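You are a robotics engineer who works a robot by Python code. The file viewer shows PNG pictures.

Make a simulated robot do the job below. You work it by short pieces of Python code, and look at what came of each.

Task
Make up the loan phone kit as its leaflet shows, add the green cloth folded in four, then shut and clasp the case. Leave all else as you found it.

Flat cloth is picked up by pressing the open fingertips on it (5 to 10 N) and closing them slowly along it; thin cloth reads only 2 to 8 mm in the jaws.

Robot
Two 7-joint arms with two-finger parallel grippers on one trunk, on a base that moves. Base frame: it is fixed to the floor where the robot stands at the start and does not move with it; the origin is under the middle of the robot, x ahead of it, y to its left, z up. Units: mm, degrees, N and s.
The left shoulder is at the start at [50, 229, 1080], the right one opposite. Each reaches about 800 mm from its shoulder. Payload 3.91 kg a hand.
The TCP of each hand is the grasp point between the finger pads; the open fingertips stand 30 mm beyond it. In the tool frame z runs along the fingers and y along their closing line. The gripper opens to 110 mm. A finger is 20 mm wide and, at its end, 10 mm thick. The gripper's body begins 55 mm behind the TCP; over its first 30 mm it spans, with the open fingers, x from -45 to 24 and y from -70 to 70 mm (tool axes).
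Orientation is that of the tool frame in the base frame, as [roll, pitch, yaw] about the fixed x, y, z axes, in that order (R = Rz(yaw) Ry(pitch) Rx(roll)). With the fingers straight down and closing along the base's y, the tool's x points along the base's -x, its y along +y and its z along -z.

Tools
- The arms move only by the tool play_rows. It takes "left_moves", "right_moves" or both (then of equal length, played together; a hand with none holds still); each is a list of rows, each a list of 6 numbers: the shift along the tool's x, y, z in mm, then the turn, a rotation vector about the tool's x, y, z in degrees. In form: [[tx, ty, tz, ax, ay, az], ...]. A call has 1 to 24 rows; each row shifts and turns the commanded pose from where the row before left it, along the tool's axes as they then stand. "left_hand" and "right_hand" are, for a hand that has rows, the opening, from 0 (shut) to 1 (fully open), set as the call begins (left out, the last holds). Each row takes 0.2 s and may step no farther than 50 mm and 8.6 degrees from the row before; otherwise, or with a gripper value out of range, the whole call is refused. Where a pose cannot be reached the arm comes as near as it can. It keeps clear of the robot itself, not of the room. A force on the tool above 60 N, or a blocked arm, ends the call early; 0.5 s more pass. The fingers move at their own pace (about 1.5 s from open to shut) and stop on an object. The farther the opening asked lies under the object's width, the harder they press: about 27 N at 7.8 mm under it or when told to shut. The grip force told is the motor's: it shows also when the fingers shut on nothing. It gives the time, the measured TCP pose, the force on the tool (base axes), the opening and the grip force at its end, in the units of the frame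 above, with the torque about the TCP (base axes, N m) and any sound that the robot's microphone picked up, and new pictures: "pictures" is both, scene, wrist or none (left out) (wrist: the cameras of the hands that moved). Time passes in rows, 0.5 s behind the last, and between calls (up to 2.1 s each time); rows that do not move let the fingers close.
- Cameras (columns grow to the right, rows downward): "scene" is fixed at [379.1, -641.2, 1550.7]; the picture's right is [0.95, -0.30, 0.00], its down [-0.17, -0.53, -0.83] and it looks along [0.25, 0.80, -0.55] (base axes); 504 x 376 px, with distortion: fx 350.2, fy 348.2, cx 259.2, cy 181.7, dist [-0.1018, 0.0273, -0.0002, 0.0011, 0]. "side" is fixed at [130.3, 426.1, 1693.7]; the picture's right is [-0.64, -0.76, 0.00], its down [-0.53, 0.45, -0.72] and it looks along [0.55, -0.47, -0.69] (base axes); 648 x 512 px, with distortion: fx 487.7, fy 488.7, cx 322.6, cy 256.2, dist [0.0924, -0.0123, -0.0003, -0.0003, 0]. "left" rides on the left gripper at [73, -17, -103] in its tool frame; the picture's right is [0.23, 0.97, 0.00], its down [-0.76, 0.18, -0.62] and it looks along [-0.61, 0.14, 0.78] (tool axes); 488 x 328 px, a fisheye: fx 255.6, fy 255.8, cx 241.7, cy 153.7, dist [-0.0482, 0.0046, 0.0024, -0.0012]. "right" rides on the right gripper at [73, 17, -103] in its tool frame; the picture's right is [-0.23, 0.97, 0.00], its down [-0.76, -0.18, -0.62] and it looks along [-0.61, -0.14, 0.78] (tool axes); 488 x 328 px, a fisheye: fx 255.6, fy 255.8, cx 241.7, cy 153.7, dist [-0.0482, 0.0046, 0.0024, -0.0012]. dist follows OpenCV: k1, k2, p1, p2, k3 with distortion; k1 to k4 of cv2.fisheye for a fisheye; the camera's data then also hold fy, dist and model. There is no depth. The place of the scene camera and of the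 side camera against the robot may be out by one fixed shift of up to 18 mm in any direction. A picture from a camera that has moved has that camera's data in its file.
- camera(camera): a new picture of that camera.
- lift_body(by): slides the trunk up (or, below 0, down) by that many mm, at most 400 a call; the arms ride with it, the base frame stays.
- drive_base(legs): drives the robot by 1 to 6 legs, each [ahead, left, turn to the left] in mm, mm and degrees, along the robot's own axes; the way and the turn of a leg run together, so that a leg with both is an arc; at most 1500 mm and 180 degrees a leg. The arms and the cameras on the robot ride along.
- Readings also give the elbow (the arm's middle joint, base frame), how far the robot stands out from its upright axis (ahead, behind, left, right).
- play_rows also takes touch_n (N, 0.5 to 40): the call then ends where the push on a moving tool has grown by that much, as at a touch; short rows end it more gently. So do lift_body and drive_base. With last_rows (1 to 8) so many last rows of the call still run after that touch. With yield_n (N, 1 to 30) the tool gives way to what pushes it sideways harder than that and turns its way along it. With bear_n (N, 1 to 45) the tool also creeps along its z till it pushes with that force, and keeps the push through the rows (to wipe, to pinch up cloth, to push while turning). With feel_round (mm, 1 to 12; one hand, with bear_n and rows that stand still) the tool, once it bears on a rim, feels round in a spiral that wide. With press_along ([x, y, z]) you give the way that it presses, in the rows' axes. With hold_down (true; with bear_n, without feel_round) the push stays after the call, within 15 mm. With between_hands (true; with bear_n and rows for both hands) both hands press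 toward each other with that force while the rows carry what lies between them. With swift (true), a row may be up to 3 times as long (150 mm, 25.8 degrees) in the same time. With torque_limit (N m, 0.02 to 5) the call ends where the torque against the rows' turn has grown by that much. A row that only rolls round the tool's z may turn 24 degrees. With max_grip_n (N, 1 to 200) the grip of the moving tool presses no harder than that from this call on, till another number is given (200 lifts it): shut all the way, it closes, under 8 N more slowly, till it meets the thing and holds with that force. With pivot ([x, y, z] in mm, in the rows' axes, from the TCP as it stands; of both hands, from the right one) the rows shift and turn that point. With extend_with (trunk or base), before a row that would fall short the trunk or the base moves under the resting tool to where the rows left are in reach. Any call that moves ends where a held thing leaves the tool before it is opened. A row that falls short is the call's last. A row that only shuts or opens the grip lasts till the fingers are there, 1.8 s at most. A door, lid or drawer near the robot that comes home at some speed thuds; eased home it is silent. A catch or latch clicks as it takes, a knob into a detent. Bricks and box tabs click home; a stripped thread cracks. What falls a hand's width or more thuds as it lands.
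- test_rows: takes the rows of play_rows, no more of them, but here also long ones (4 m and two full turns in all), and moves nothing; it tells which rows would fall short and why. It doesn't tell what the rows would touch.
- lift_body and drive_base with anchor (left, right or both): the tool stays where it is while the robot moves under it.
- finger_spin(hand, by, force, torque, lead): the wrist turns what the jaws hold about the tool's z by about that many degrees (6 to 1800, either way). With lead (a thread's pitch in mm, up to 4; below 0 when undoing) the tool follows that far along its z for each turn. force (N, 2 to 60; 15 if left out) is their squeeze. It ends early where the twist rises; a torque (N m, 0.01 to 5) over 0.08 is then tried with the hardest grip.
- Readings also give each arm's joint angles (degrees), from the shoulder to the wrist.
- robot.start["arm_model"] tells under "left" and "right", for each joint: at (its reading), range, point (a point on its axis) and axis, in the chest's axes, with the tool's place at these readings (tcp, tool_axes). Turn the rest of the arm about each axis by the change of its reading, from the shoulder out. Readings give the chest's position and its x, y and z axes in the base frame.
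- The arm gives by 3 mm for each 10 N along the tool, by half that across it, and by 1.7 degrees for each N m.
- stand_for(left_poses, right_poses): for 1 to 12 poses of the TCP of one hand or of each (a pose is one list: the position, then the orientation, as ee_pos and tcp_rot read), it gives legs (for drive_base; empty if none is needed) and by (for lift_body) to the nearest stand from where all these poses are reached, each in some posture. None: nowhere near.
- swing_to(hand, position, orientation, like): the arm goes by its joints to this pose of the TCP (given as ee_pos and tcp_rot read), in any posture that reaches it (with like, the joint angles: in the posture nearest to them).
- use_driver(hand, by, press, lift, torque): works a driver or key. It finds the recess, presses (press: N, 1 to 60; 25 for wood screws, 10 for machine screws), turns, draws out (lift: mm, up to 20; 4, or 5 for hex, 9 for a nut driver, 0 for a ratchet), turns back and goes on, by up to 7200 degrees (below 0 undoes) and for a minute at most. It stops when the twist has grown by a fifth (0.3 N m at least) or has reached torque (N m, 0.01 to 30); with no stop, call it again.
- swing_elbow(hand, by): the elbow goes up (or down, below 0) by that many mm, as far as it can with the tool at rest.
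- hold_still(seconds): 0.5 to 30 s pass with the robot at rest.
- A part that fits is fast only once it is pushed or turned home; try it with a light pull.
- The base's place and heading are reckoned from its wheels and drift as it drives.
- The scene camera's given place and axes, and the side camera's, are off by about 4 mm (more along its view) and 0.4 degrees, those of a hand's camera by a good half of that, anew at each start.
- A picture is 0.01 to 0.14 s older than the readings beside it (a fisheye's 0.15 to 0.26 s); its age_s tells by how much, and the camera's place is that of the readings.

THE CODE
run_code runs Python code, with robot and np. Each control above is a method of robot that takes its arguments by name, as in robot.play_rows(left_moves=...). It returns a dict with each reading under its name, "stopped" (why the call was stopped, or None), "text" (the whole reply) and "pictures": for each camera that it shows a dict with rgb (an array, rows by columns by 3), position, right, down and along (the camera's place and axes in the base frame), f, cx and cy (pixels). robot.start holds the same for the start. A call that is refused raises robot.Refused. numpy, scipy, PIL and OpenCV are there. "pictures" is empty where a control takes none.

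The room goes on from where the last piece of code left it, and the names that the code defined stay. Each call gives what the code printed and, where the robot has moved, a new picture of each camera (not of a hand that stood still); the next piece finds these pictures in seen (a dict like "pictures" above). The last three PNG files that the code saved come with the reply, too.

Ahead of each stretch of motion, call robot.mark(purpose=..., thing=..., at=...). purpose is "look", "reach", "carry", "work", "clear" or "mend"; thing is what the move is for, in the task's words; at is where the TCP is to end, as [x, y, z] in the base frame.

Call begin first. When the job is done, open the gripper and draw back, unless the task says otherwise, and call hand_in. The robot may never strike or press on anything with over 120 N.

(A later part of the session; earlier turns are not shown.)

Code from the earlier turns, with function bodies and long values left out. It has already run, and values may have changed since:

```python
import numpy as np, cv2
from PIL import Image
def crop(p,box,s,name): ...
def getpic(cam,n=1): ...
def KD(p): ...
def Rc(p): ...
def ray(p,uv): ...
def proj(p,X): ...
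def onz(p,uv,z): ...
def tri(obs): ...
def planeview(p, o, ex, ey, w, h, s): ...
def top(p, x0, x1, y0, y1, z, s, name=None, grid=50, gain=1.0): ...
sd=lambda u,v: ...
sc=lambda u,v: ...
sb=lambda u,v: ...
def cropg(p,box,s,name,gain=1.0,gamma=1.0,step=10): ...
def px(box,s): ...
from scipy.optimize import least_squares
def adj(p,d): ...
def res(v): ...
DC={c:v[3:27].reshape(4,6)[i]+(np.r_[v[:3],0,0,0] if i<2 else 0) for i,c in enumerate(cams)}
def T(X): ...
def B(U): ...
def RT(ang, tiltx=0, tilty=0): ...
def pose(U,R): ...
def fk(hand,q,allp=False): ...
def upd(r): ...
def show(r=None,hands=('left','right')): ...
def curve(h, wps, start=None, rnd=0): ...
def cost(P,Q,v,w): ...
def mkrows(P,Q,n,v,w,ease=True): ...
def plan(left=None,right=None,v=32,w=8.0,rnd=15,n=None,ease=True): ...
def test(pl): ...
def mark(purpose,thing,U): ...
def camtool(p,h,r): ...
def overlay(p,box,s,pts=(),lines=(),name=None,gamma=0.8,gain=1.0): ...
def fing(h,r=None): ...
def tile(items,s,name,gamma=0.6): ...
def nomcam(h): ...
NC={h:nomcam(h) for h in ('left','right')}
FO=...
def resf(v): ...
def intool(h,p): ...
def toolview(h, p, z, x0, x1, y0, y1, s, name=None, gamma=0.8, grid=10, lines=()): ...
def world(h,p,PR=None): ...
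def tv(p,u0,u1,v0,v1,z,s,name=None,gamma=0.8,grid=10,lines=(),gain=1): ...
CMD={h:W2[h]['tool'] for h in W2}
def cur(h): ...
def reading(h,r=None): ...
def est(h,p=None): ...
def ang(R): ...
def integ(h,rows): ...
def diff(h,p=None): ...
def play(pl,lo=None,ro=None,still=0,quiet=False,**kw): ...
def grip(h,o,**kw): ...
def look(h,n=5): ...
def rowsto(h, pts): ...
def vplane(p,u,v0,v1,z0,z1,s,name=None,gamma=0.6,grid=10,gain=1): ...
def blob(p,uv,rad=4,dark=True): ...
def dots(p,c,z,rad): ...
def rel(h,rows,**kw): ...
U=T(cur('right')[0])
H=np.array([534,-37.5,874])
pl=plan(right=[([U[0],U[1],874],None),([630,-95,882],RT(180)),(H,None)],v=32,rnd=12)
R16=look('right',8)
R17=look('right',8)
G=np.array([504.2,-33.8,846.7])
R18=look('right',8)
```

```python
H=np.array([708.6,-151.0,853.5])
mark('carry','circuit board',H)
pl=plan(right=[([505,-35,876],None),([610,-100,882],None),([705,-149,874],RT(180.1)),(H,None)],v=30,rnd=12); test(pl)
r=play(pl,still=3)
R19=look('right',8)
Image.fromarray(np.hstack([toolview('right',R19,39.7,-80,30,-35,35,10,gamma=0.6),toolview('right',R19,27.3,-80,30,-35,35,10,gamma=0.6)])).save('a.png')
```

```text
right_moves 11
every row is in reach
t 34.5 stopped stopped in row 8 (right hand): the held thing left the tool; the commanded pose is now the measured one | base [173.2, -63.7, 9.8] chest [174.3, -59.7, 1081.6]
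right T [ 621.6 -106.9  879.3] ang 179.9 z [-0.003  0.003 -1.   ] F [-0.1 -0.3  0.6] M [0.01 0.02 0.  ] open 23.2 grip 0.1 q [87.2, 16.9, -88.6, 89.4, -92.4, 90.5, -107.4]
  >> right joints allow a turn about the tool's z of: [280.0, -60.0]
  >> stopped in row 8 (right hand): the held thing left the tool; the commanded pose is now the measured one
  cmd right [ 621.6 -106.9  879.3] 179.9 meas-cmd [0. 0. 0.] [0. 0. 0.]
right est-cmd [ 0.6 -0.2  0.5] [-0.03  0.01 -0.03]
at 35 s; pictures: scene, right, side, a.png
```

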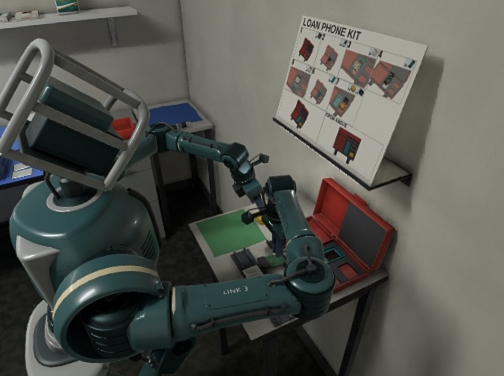

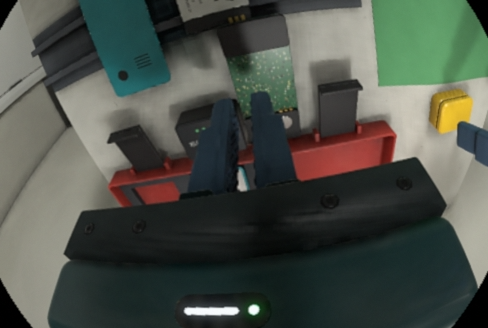

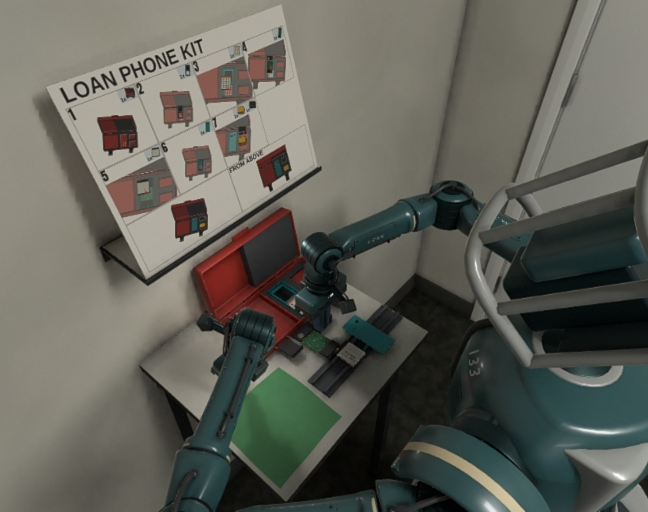

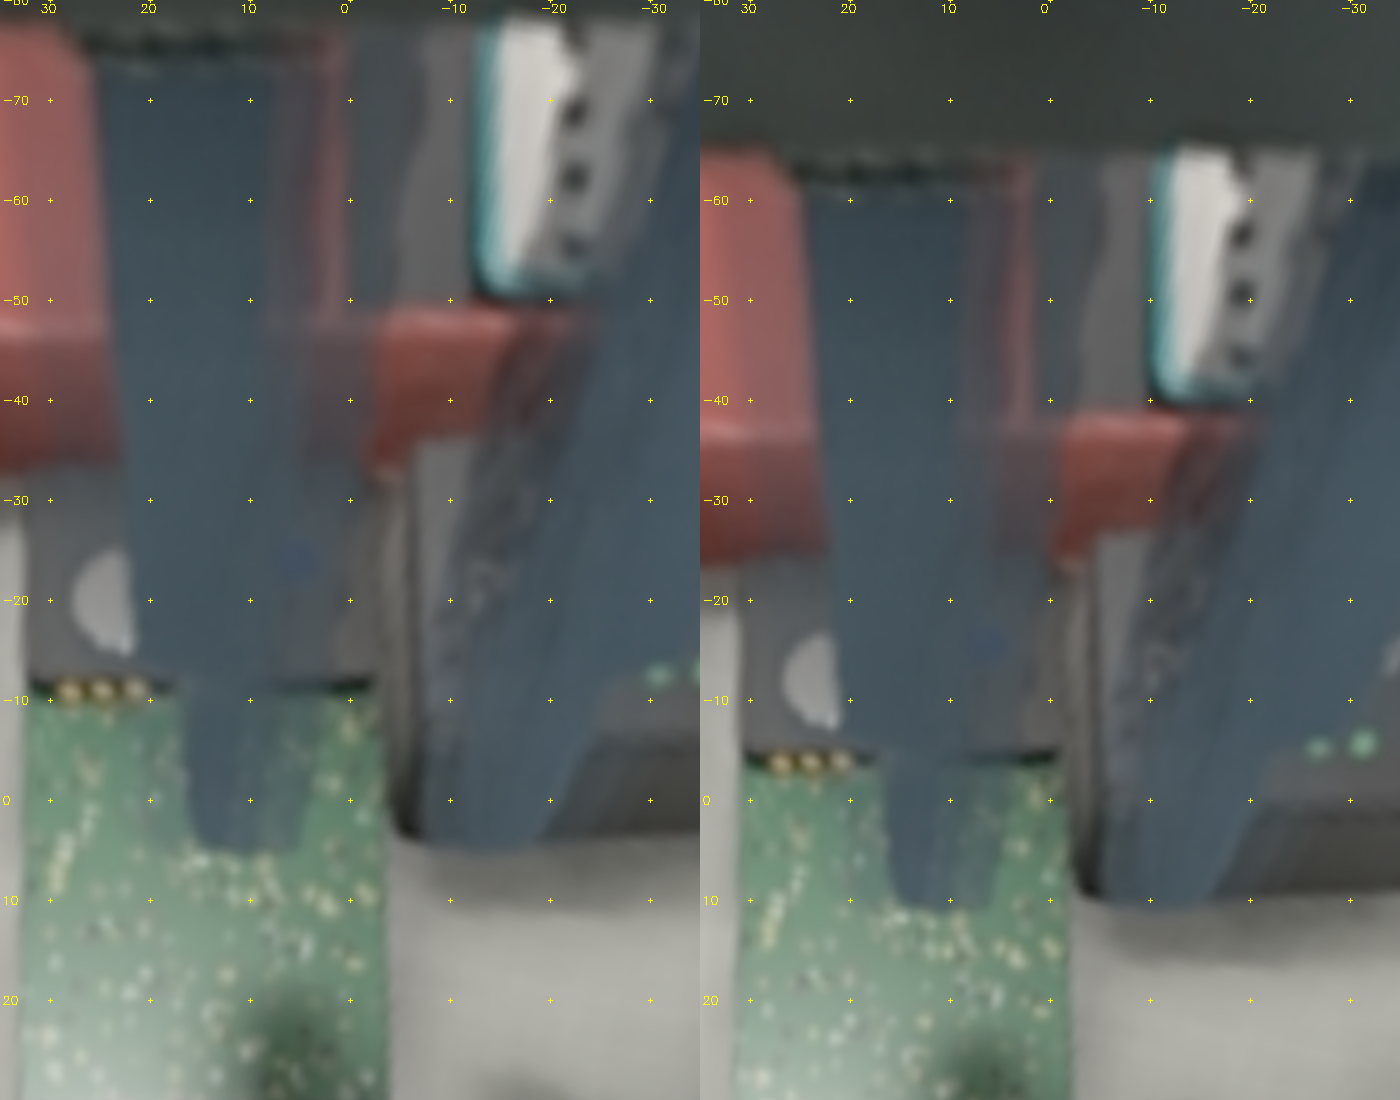

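```python
r=upd(robot.hold_still(seconds=0.6)); show(r,['right']); 
R20=look('right',8); CMD['right']=R20['est']; R20=look('right',8); L20=look('left',8)
A20={c:adj(getpic(c,6),DC[c]) for c in ('side','scene')}
tv(R20,540,720,-220,-20,806,6,'a.png',gamma=0.6)
cropg(A20['side'],(270,280,410,410),9,'b.png',gamma=0.6)
cropg(L20,(330,90,488,290),6,'c.png',gamma=0.6)
```

```text
t 35.7 stopped None | base [173.3, -63.7, 9.8] chest [174.2, -59.7, 1081.6]
right T [ 621.6 -106.9  879.4] ang 179.9 z [-0.003  0.003 -1.   ] F [0.4 0.3 0.2] M [0.04 0.01 0.  ] open 0.3 grip 3.8 q [87.3, 16.9, -88.6, 89.4, -92.4, 90.5, -107.4]
right est-cmd [ 0.6 -0.3  0.5] [-0.03  0.02 -0.05]
right est-cmd [0. 0. 0.] [0. 0. 0.]
left est-cmd [2.8 0.4 0.5] [-0.21  0.24 -0.06]
at 36 s; pictures: scene, right, side, a.png, b.png, c.png
```

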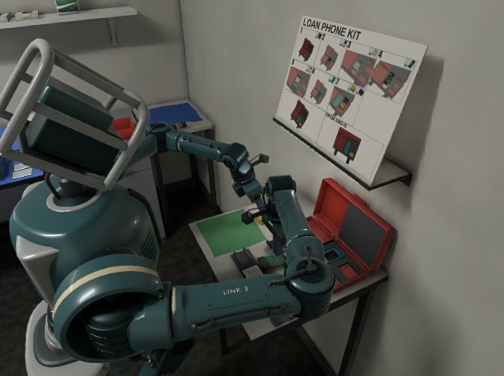

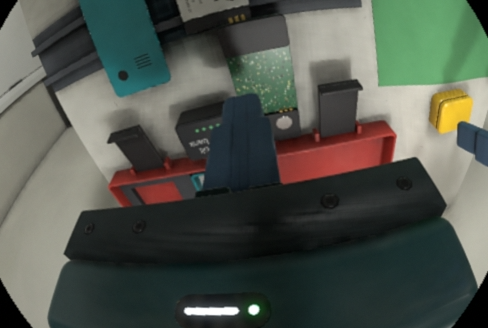

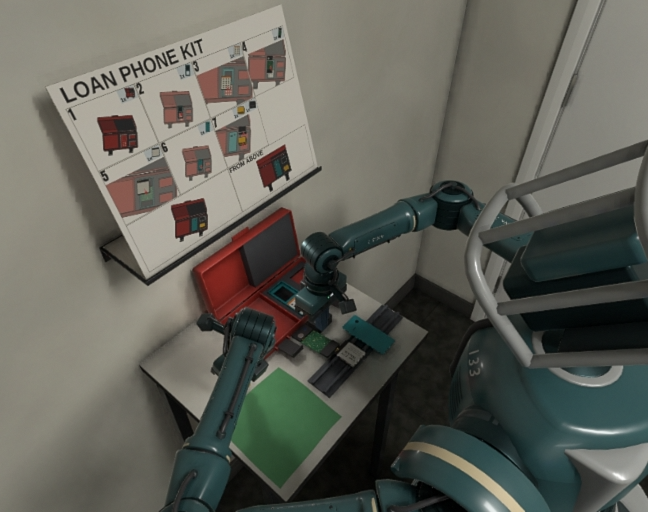

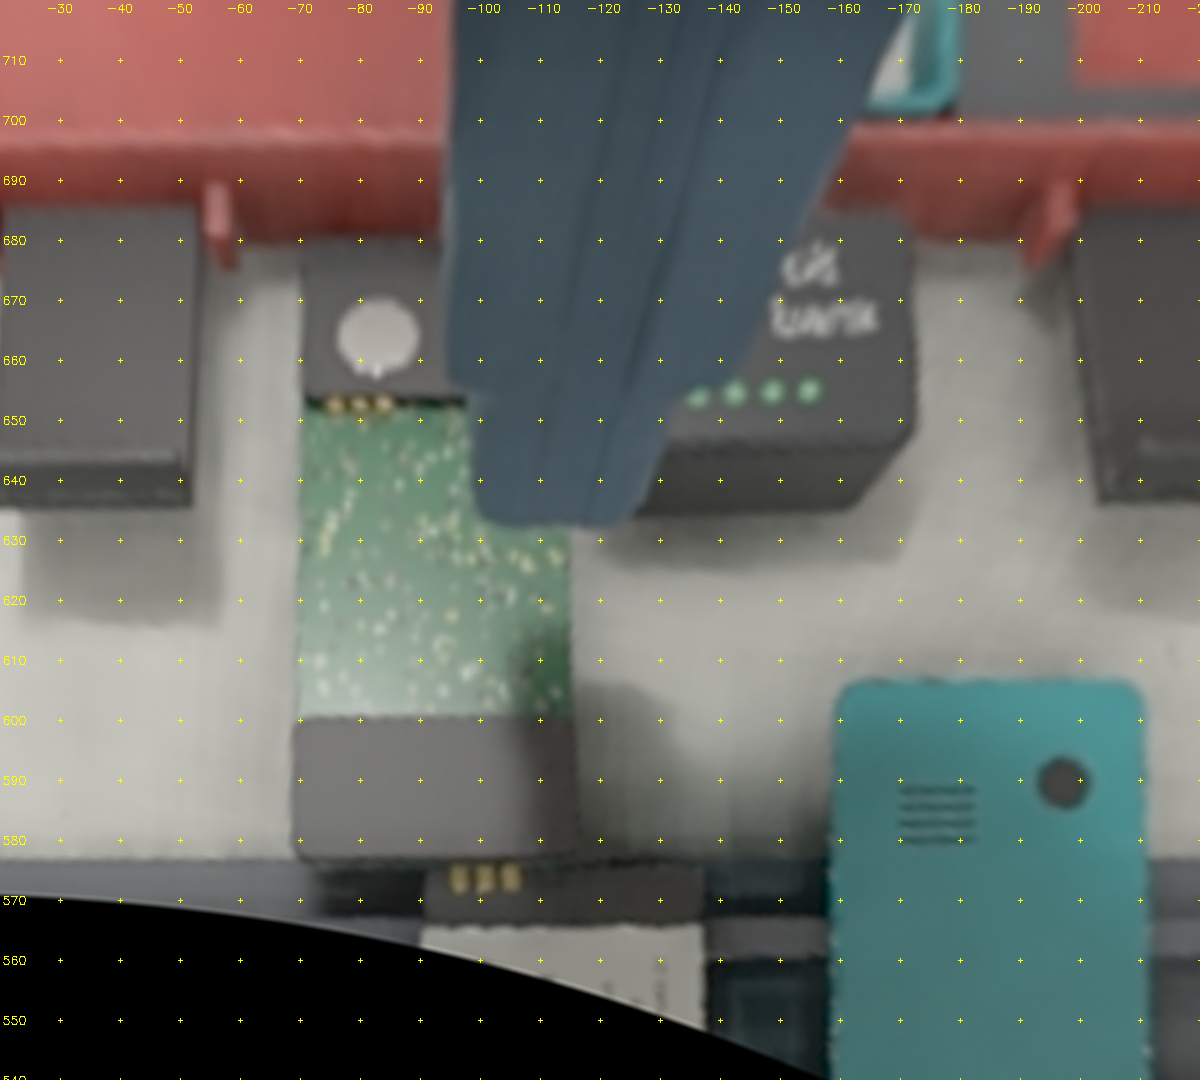

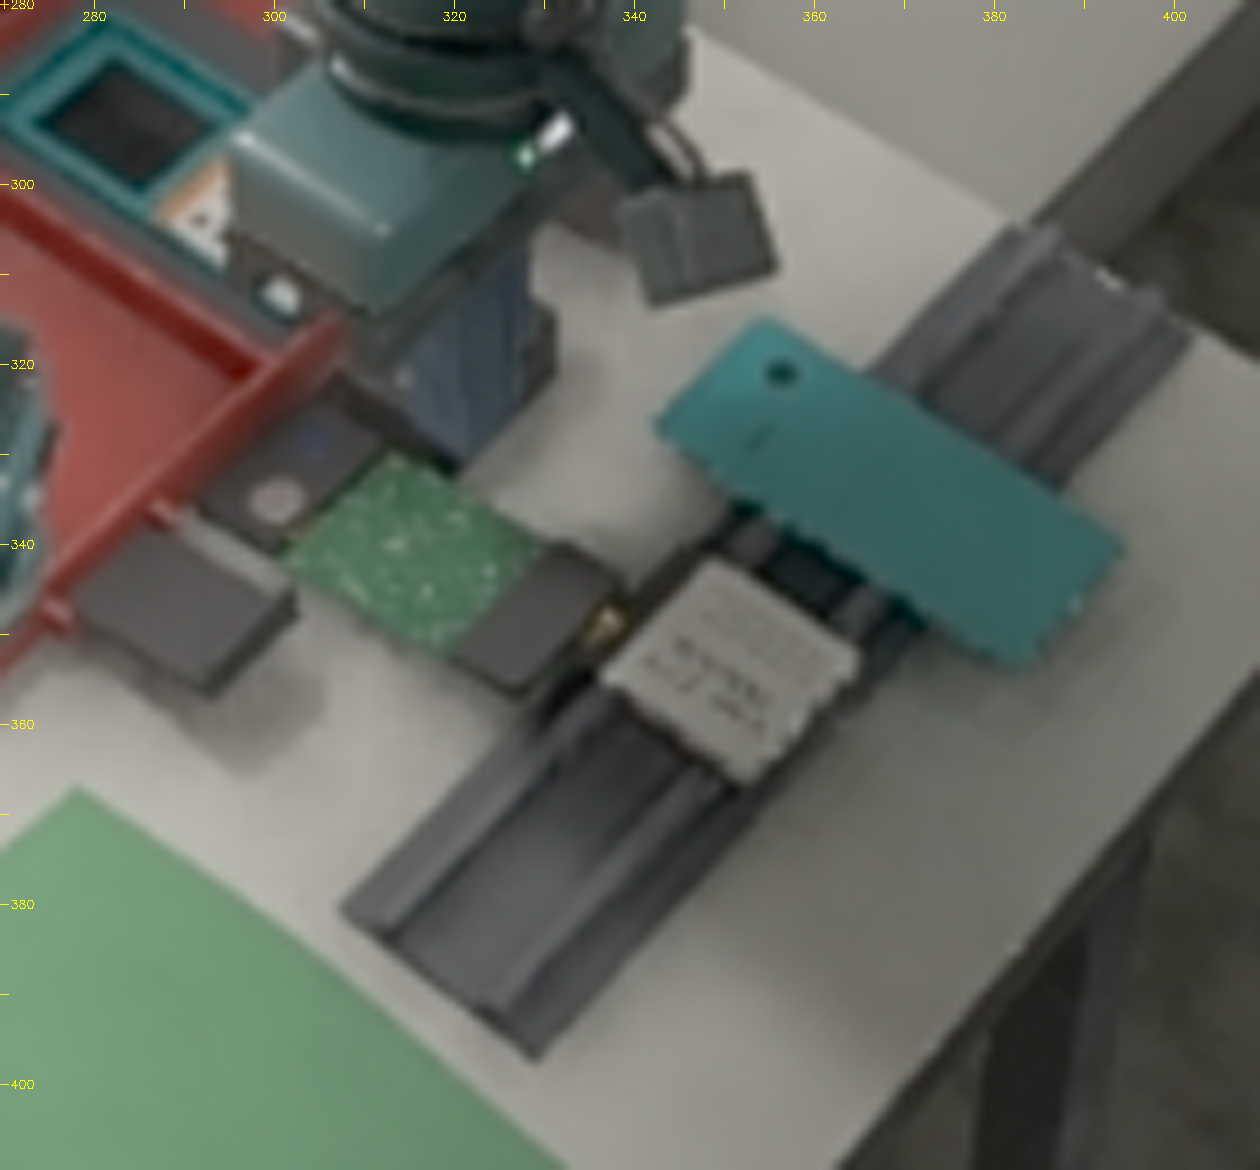

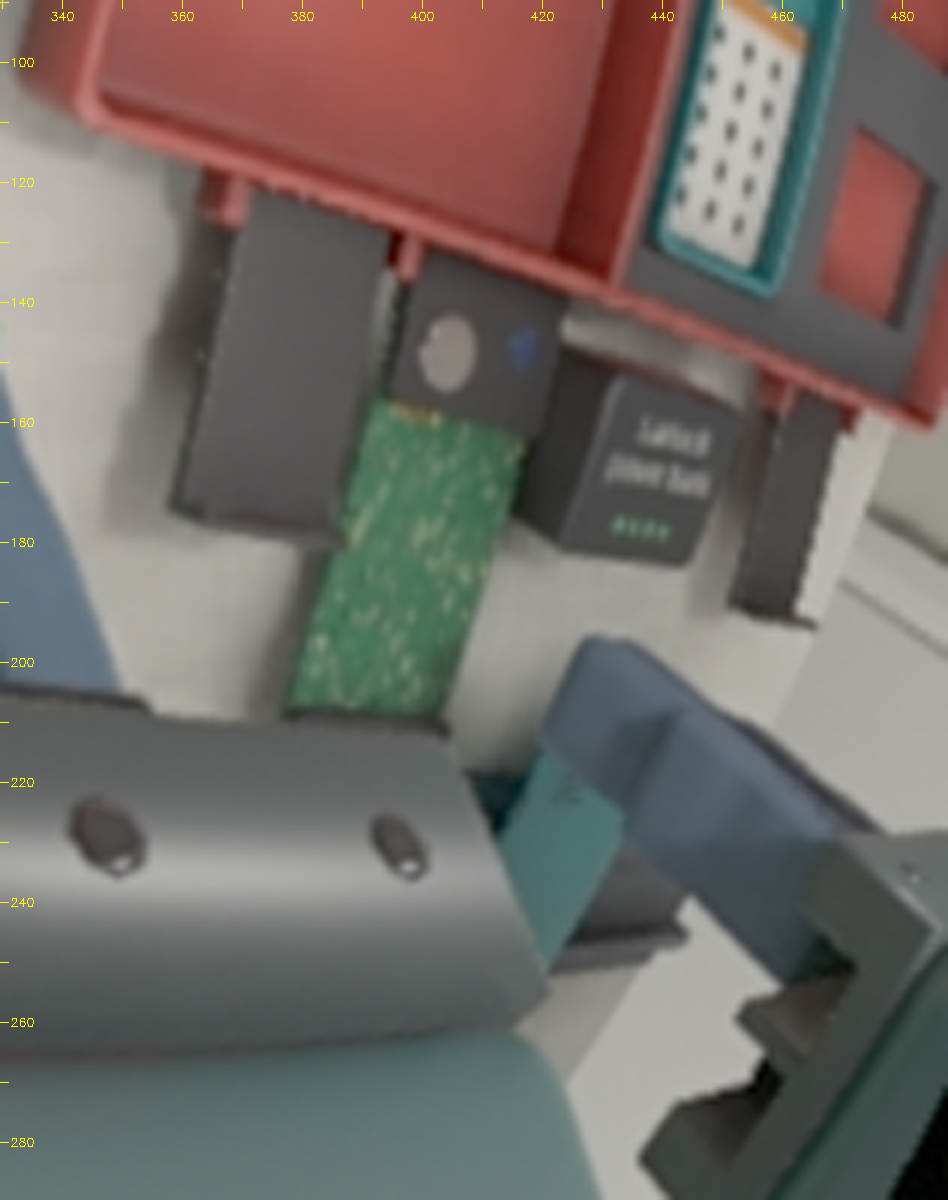

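```python
H=np.array([616,-92,866])
mark('mend','circuit board',H)
r=play(plan(right=[(H,RT(180,0,7.5))],v=10,w=3),ro=54,still=4)
R21=look('right',10)
Image.fromarray(np.hstack([tv(R21,555,700,-150,-55,821,7,gamma=0.6),tv(R21,555,700,-150,-55,806,7,gamma=0.6)])).save('a.png')
cropg(R21,(130,0,360,190),6,'b.png',gamma=0.6)
```

```text
t 37.4 stopped None | base [173.3, -63.7, 9.8] chest [174.1, -59.7, 1081.6]
right T [613.9 -90.4 865.6] ang -179.8 z [-0.132  0.001 -0.991] F [0.7 0.1 0.8] M [0.   0.02 0.  ] open 54.6 grip 0.1 q [85.0, 12.6, -88.3, 82.2, -87.8, 92.7, -110.4]
  >> right joints allow a turn about the tool's z of: [280.0, -60.0]
  cmd right [616. -92. 866.] -180.0 meas-cmd [-2.1  1.6 -0.4] [0.1  0.1  0.19]
right est-cmd [-2.1  1.  -0.7] [0.01 0.1  0.15]
at 37 s; pictures: scene, right, side, a.png, b.png
```

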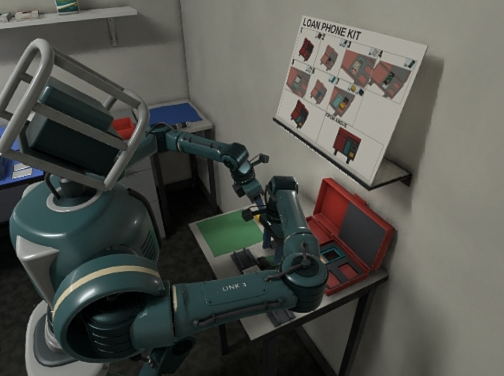

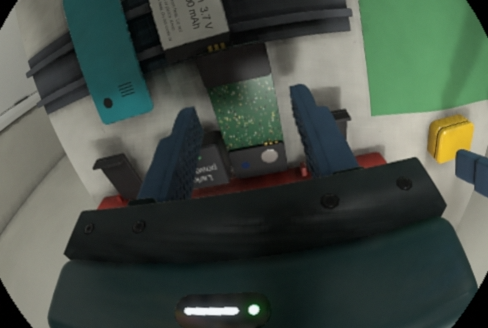

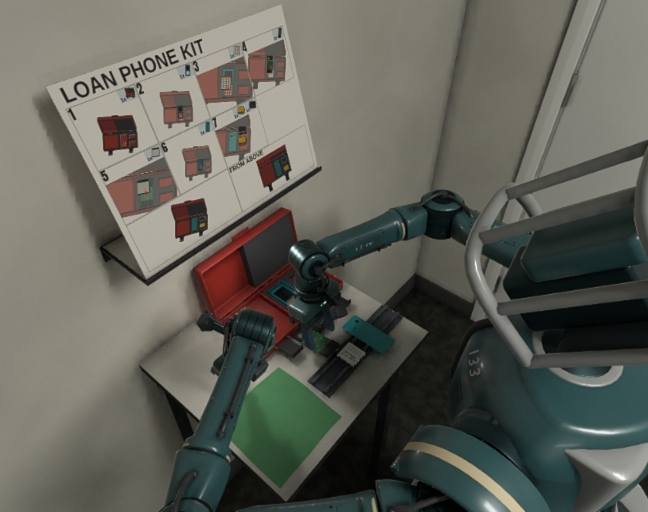

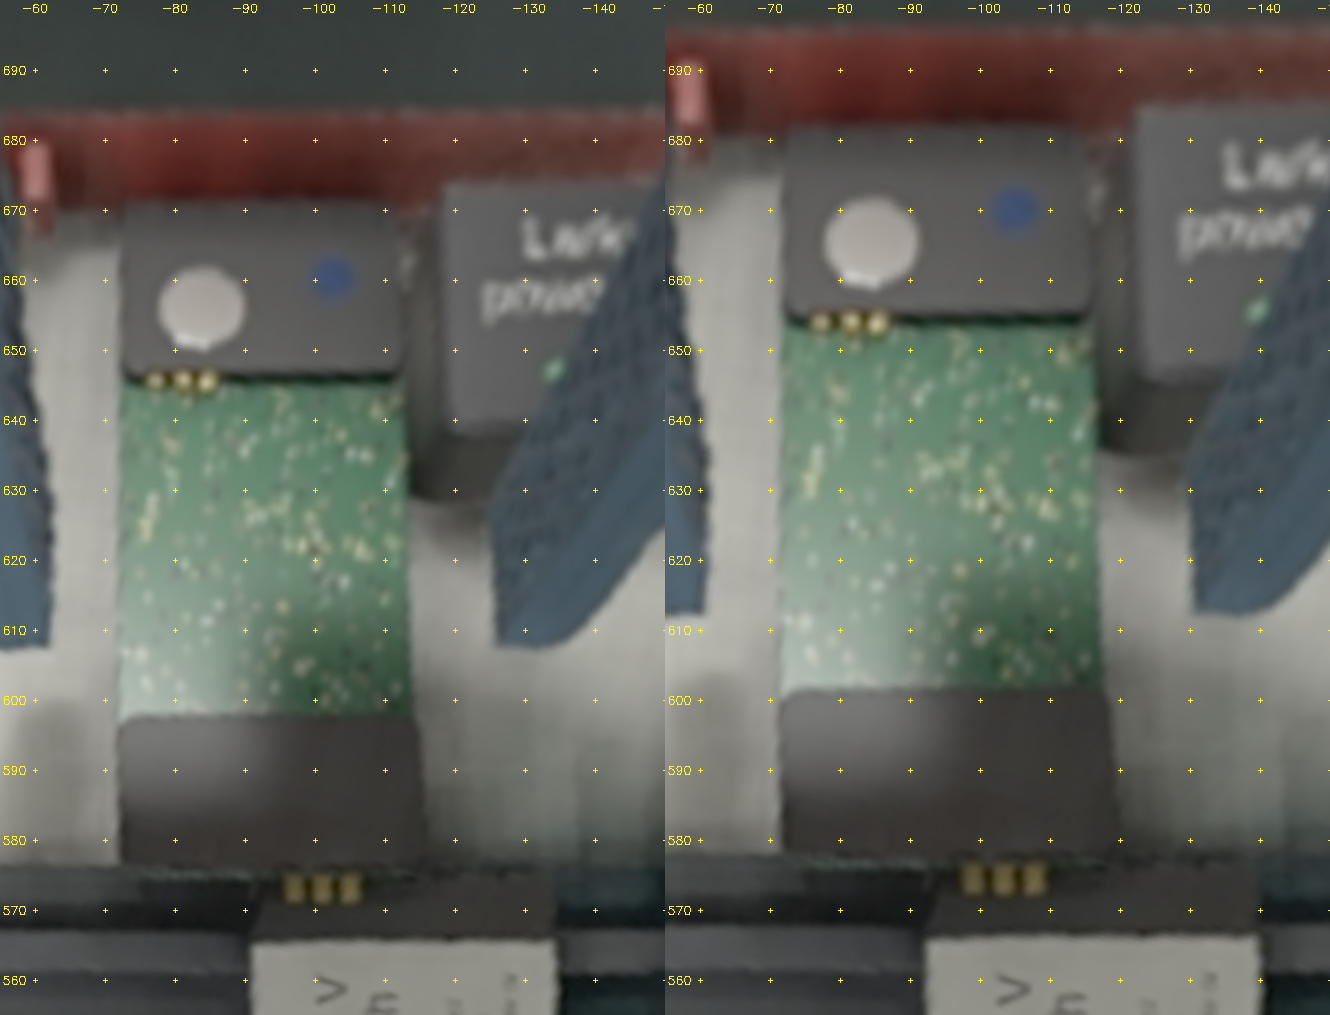

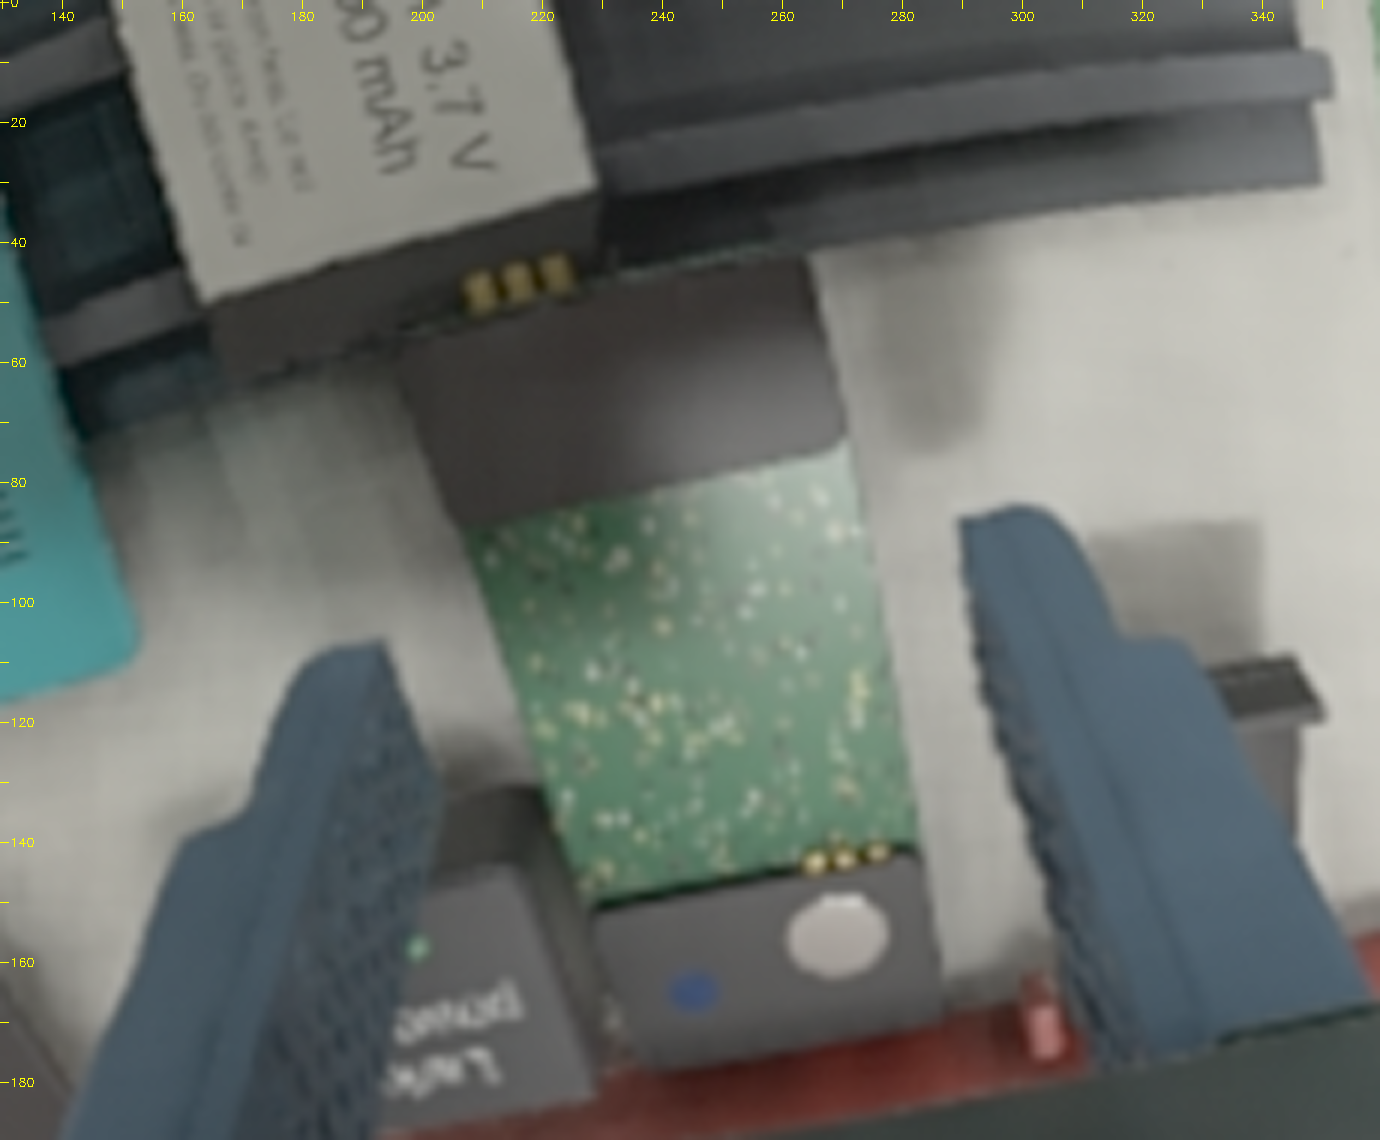

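```python
FO['right']+=[(54.6,1,10,(289.7,86.2)),(54.6,-1,10,(193.8,106.1)),(54.6,-1,-10,(203.1,131.5))]
def resf(v):
    r=[]
    for i,h in enumerate(('left','right')):
        c=adj(NC[h],v[6*i:6*i+6])
        for o,s,x,uv in FO[h]: r+=list((proj(c,[np.sign(x)*(10+v[13]),s*(o/2*(1+v[15])+v[12]),30+v[14]])[0]-uv)/0.35)
        r+=list(v[6*i:6*i+3]/1.5)+list(v[6*i+3:6*i+6]/0.2)
    return np.r_[r,v[12]/2,v[13]/0.4,v[14]/0.7,v[15]/0.02]
so2=least_squares(resf,np.zeros(16)); print(so2.x.round(3)); print(resf(so2.x).round(1))
tile([(R21,(193,120),25),(R21,(295,100),25),(R16,(190,120),25),(R16,(298,100),25)],12,'a.png')
Image.fromarray(np.hstack([tv(R21,600,700,-75,-5,833,8,gamma=0.6),tv(R20,600,700,-75,-5,833,8,gamma=0.6)])).save('b.png')
```

```text
[-0.137  0.233 -0.663 -0.032  0.021  0.051 -1.419 -1.855 -0.237  0.07
 -0.059 -0.079  1.173 -0.222  0.196  0.009]
[-0.5 -1.   0.6  0.1  0.1  0.5 -0.3  0.2 -0.2  0.9  0.5  0.3 -0.2 -1.
 -0.1  0.2 -0.4 -0.2  0.1  0.3  0.1  1.2  0.5 -1.3  0.2  0.6 -0.  -0.2
 -0.5 -0.7 -0.9 -1.1  0.6  1.7 -0.9 -1.2 -0.2  0.4 -0.3 -0.4  0.6 -0.6
  0.3  0.5]
at 37 s; pictures: a.png, b.png
```

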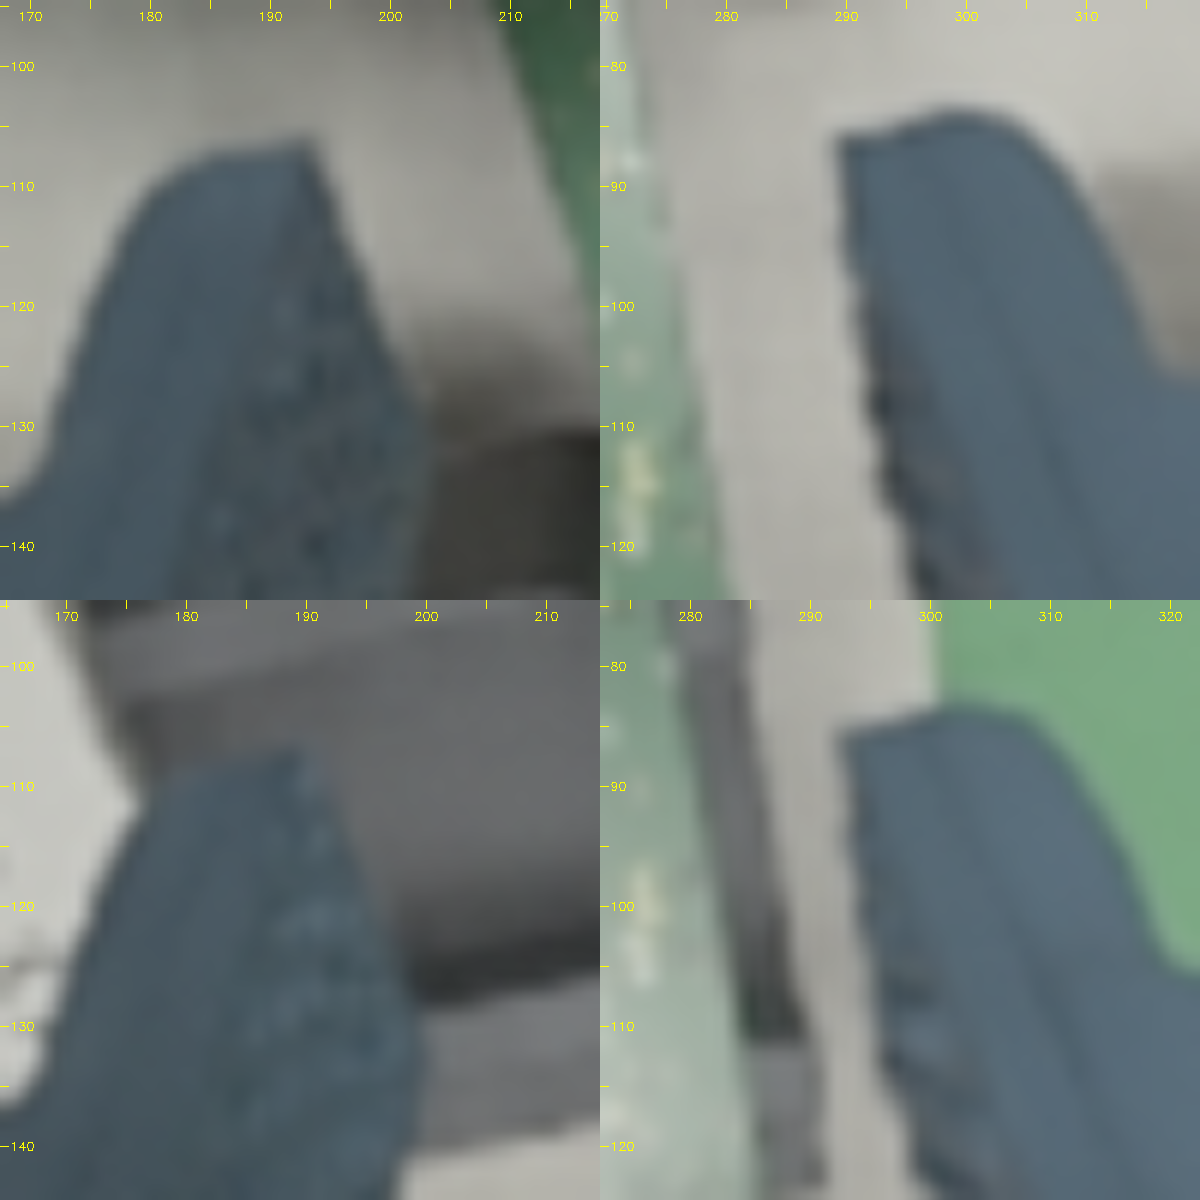

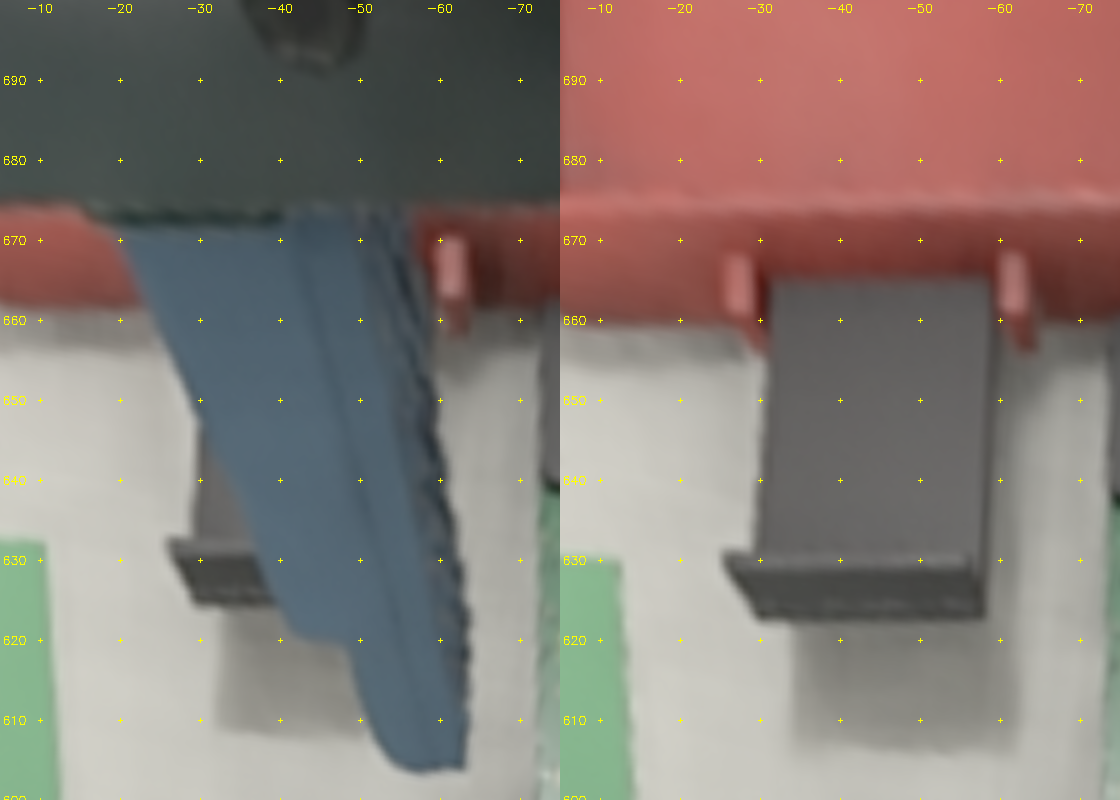

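```python
G=np.array([624.6,-93.6,839.1])
mark('mend','circuit board',G)
pl=plan(right=[([G[0]+0.8,G[1],861],RT(180,0,3.5))],v=6,w=2.5,n=2,ease=False)
pl['right_moves']+=[[0,0,z,0,0,0] for z in (5,5,4,3,2.5,2.45)]
r=play(pl,ro=47,touch_n=3,still=3)
R22=look('right',10)
toolview('right',R22,26.5,-70,60,-45,45,9,'a.png',gamma=0.6)
```

```text
t 39.7 stopped None | base [173.3, -63.7, 9.8] chest [174.2, -59.7, 1081.6]
right T [623.8 -92.4 838.5] ang -179.9 z [-0.059 -0.002 -0.998] F [ 0.9 -0.3  0.6] M [ 0.    0.02 -0.01] open 47.6 grip 0.0 q [83.4, 13.1, -90.7, 83.3, -93.1, 88.5, -109.9]
  >> right joints allow a turn about the tool's z of: [280.0, -60.0]
  cmd right [624.1 -93.6 839.1] -180.0 meas-cmd [-0.3  1.2 -0.6] [-0.1  -0.1   0.11]
right est-cmd [ 0.2  0.7 -0.3] [-0.15 -0.09  0.09]
at 40 s; pictures: scene, right, side, a.png
```

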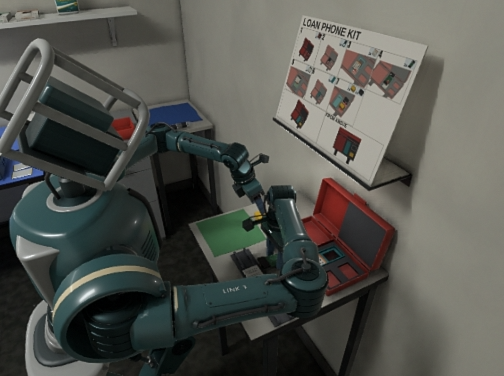

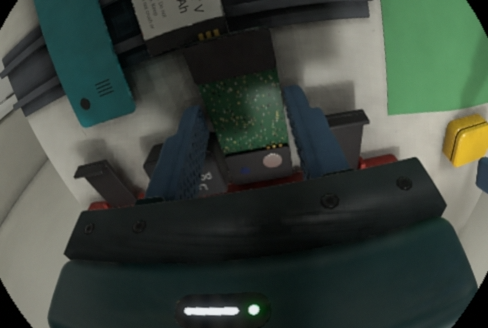

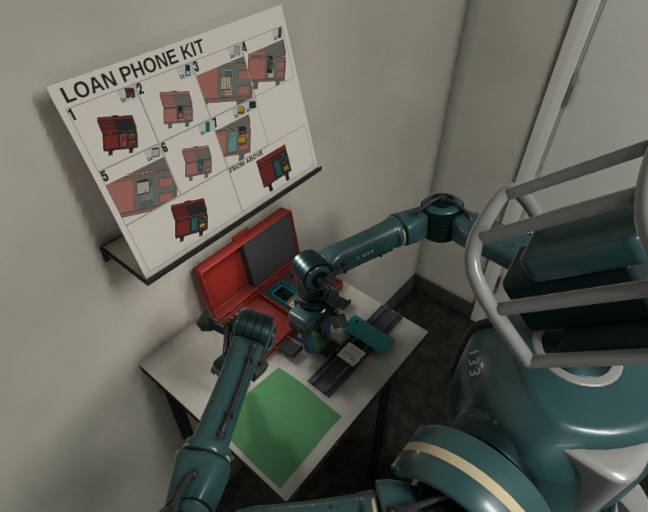

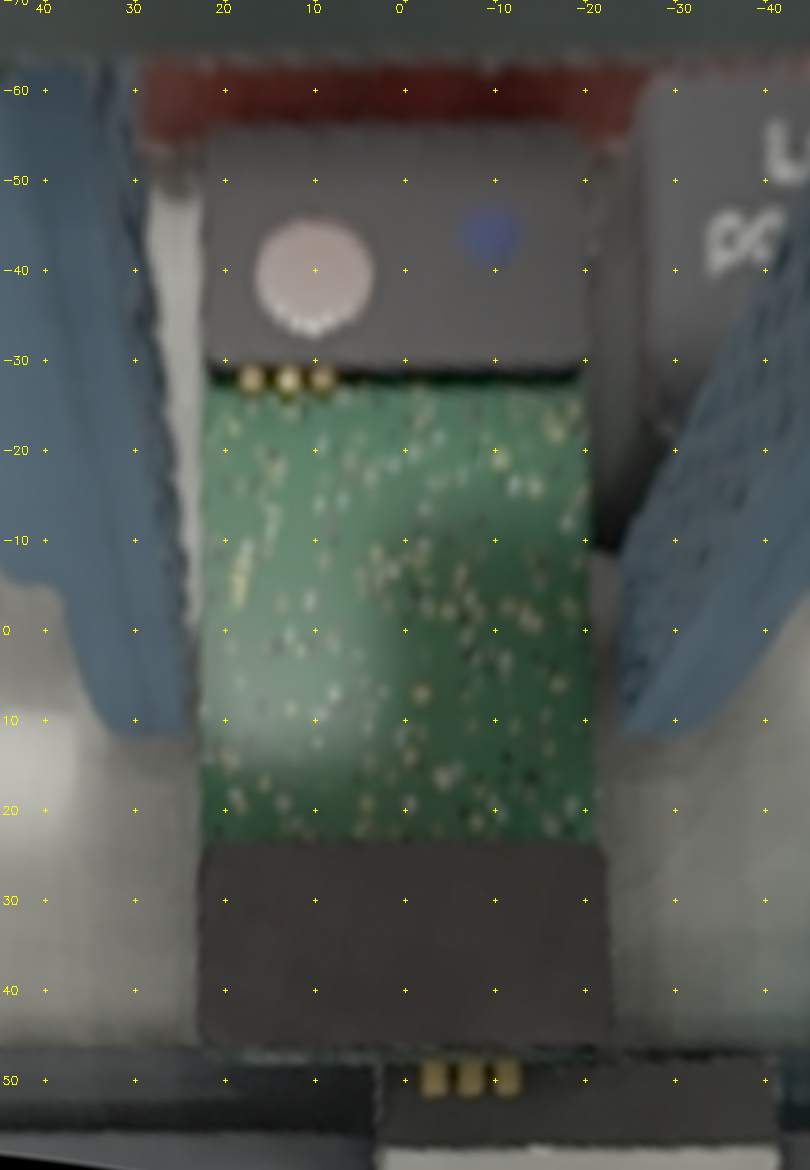

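```python
mark('mend','circuit board',T(cur('right')[0])+[-1,0.9,14])
r=rel('right',[[0,0.85,0]],ro=0,max_grip_n=24,still=4)
R23=look('right',8)
U=T(cur('right')[0])
r=play(rowsto('right',[(U+[-0.2,0,3],None),(U+[-0.8,0,8],None),(U+[-1.5,0,14],None)]),still=4)
R24=look('right',8)
Image.fromarray(np.hstack([toolview('right',R23,26.5,-70,60,-35,35,8,gamma=0.6),toolview('right',R24,26.5,-70,60,-35,35,8,gamma=0.6)])).save('a.png')
```

```text
t 41.1 stopped None | base [173.3, -63.7, 9.8] chest [174.2, -59.7, 1081.6]
right T [623.4 -91.3 838.1] ang -179.9 z [-0.059 -0.002 -0.998] F [0.3 0.5 0.3] M [-0.01 -0.03  0.  ] open 42.9 grip 23.9 q [83.4, 12.9, -90.7, 83.2, -93.1, 88.5, -109.7]
  >> right joints allow a turn about the tool's z of: [280.0, -60.0]
  cmd right [624.1 -92.7 839.1] -180.0 meas-cmd [-0.6  1.4 -1. ] [-0.1  -0.1   0.11]
right est-cmd [-0.4  0.4 -0.7] [-0.16 -0.1   0.08]
t 42.6 stopped None | base [173.3, -63.7, 9.8] chest [174.2, -59.7, 1081.6]
right T [621.2 -92.  855.3] ang -179.9 z [-0.059 -0.002 -0.998] F [ 0.6 -0.6  0. ] M [ 0.02  0.06 -0.03] open 42.9 grip 23.3 q [84.6, 13.1, -89.8, 83.9, -92.0, 89.7, -109.3]
  >> right joints allow a turn about the tool's z of: [280.0, -60.0]
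  cmd right [622.6 -92.7 853.1] -180.0 meas-cmd [-1.4  0.8  2.2] [-0.1  -0.1   0.11]
right est-cmd [-0.1  0.7  1.3] [-0.16 -0.07  0.08]
at 43 s; pictures: scene, right, side, a.png
```

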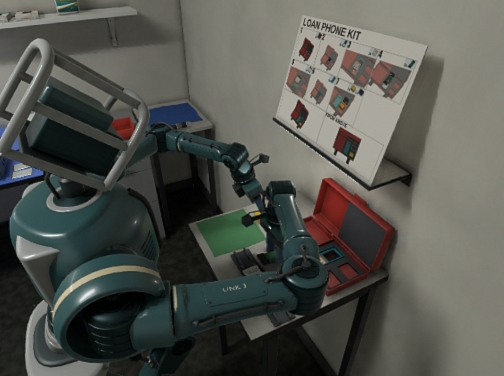

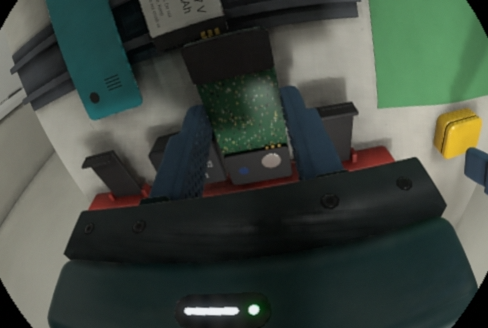

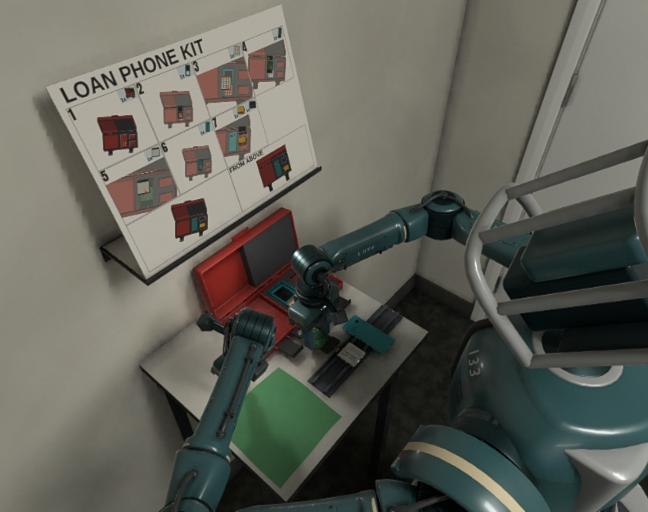

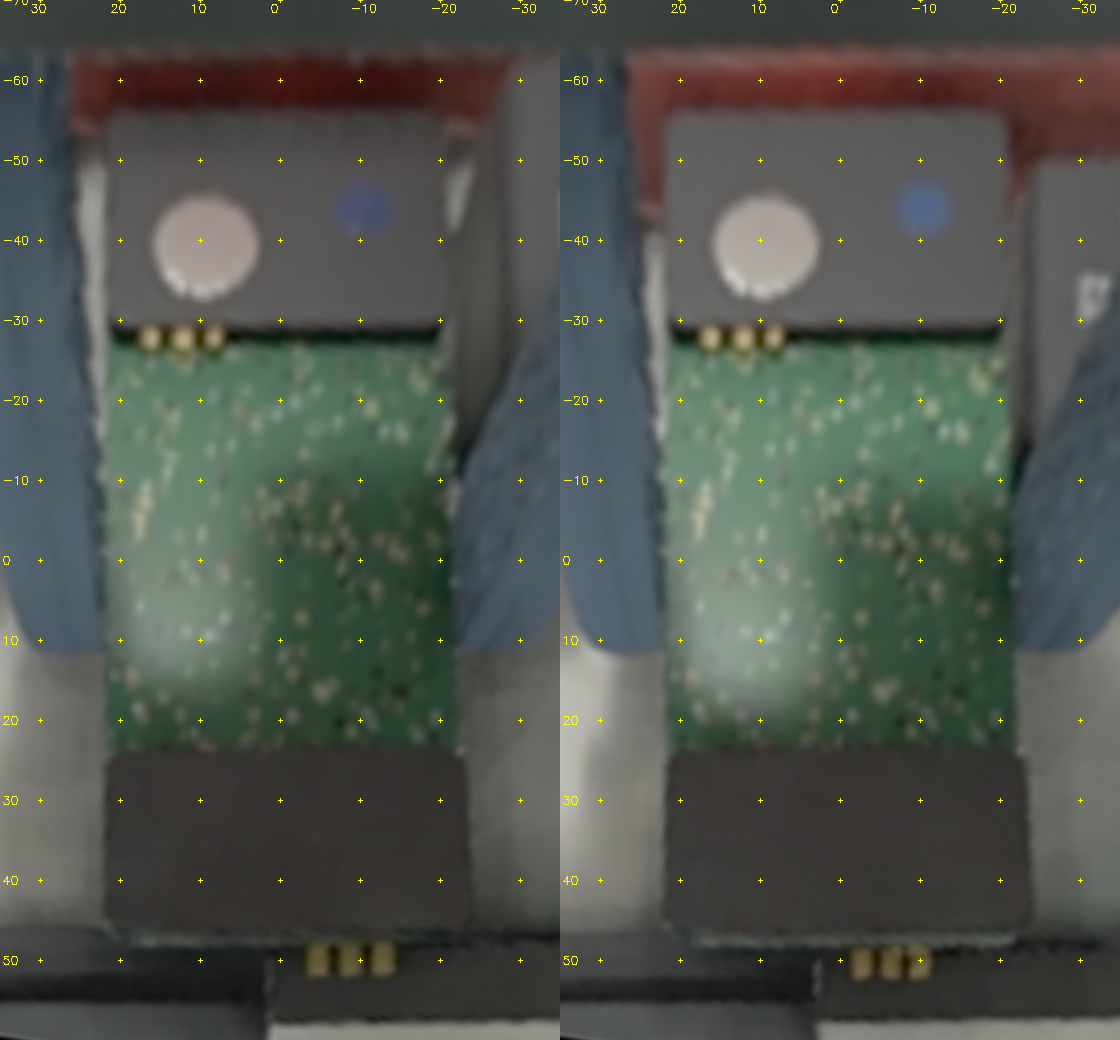

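```python
H=np.array([745.0,-150.8,855.5])
mark('carry','circuit board',H)
U=T(cur('right')[0])
pl=plan(right=[([U[0]-2,U[1],879],RT(180,0,1)),([738,-148,875],RT(180.1)),(H,None)],v=24,rnd=10); test(pl)
r=play(pl,still=3)
R25=look('right',10)
Image.fromarray(np.hstack([toolview('right',R25,41.5,-80,66,-35,35,8,gamma=0.6),toolview('right',R25,26.5,-80,66,-35,35,8,gamma=0.6)])).save('a.png')
```

```text
right_moves 9
every row is in reach
t 45.1 stopped None | base [173.3, -63.7, 9.8] chest [174.2, -59.7, 1081.6]
right T [ 742.4 -150.   855.6] ang -180.0 z [ 0.002  0.    -1.   ] F [0.5 0.2 0.1] M [ 0.    0.   -0.01] open 42.9 grip 22.9 q [85.8, 10.0, -89.3, 55.7, -93.5, 87.5, -134.4]
  >> right joints allow a turn about the tool's z of: [310.0, -30.0]
  cmd right [ 745.  -150.8  855.5] -179.9 meas-cmd [-2.6  0.8  0.1] [-0.  -0.1 -0.1]
right est-cmd [-1.8  0.6 -0.2] [-0.06 -0.1  -0.04]
at 45 s; pictures: scene, right, side, a.png
```

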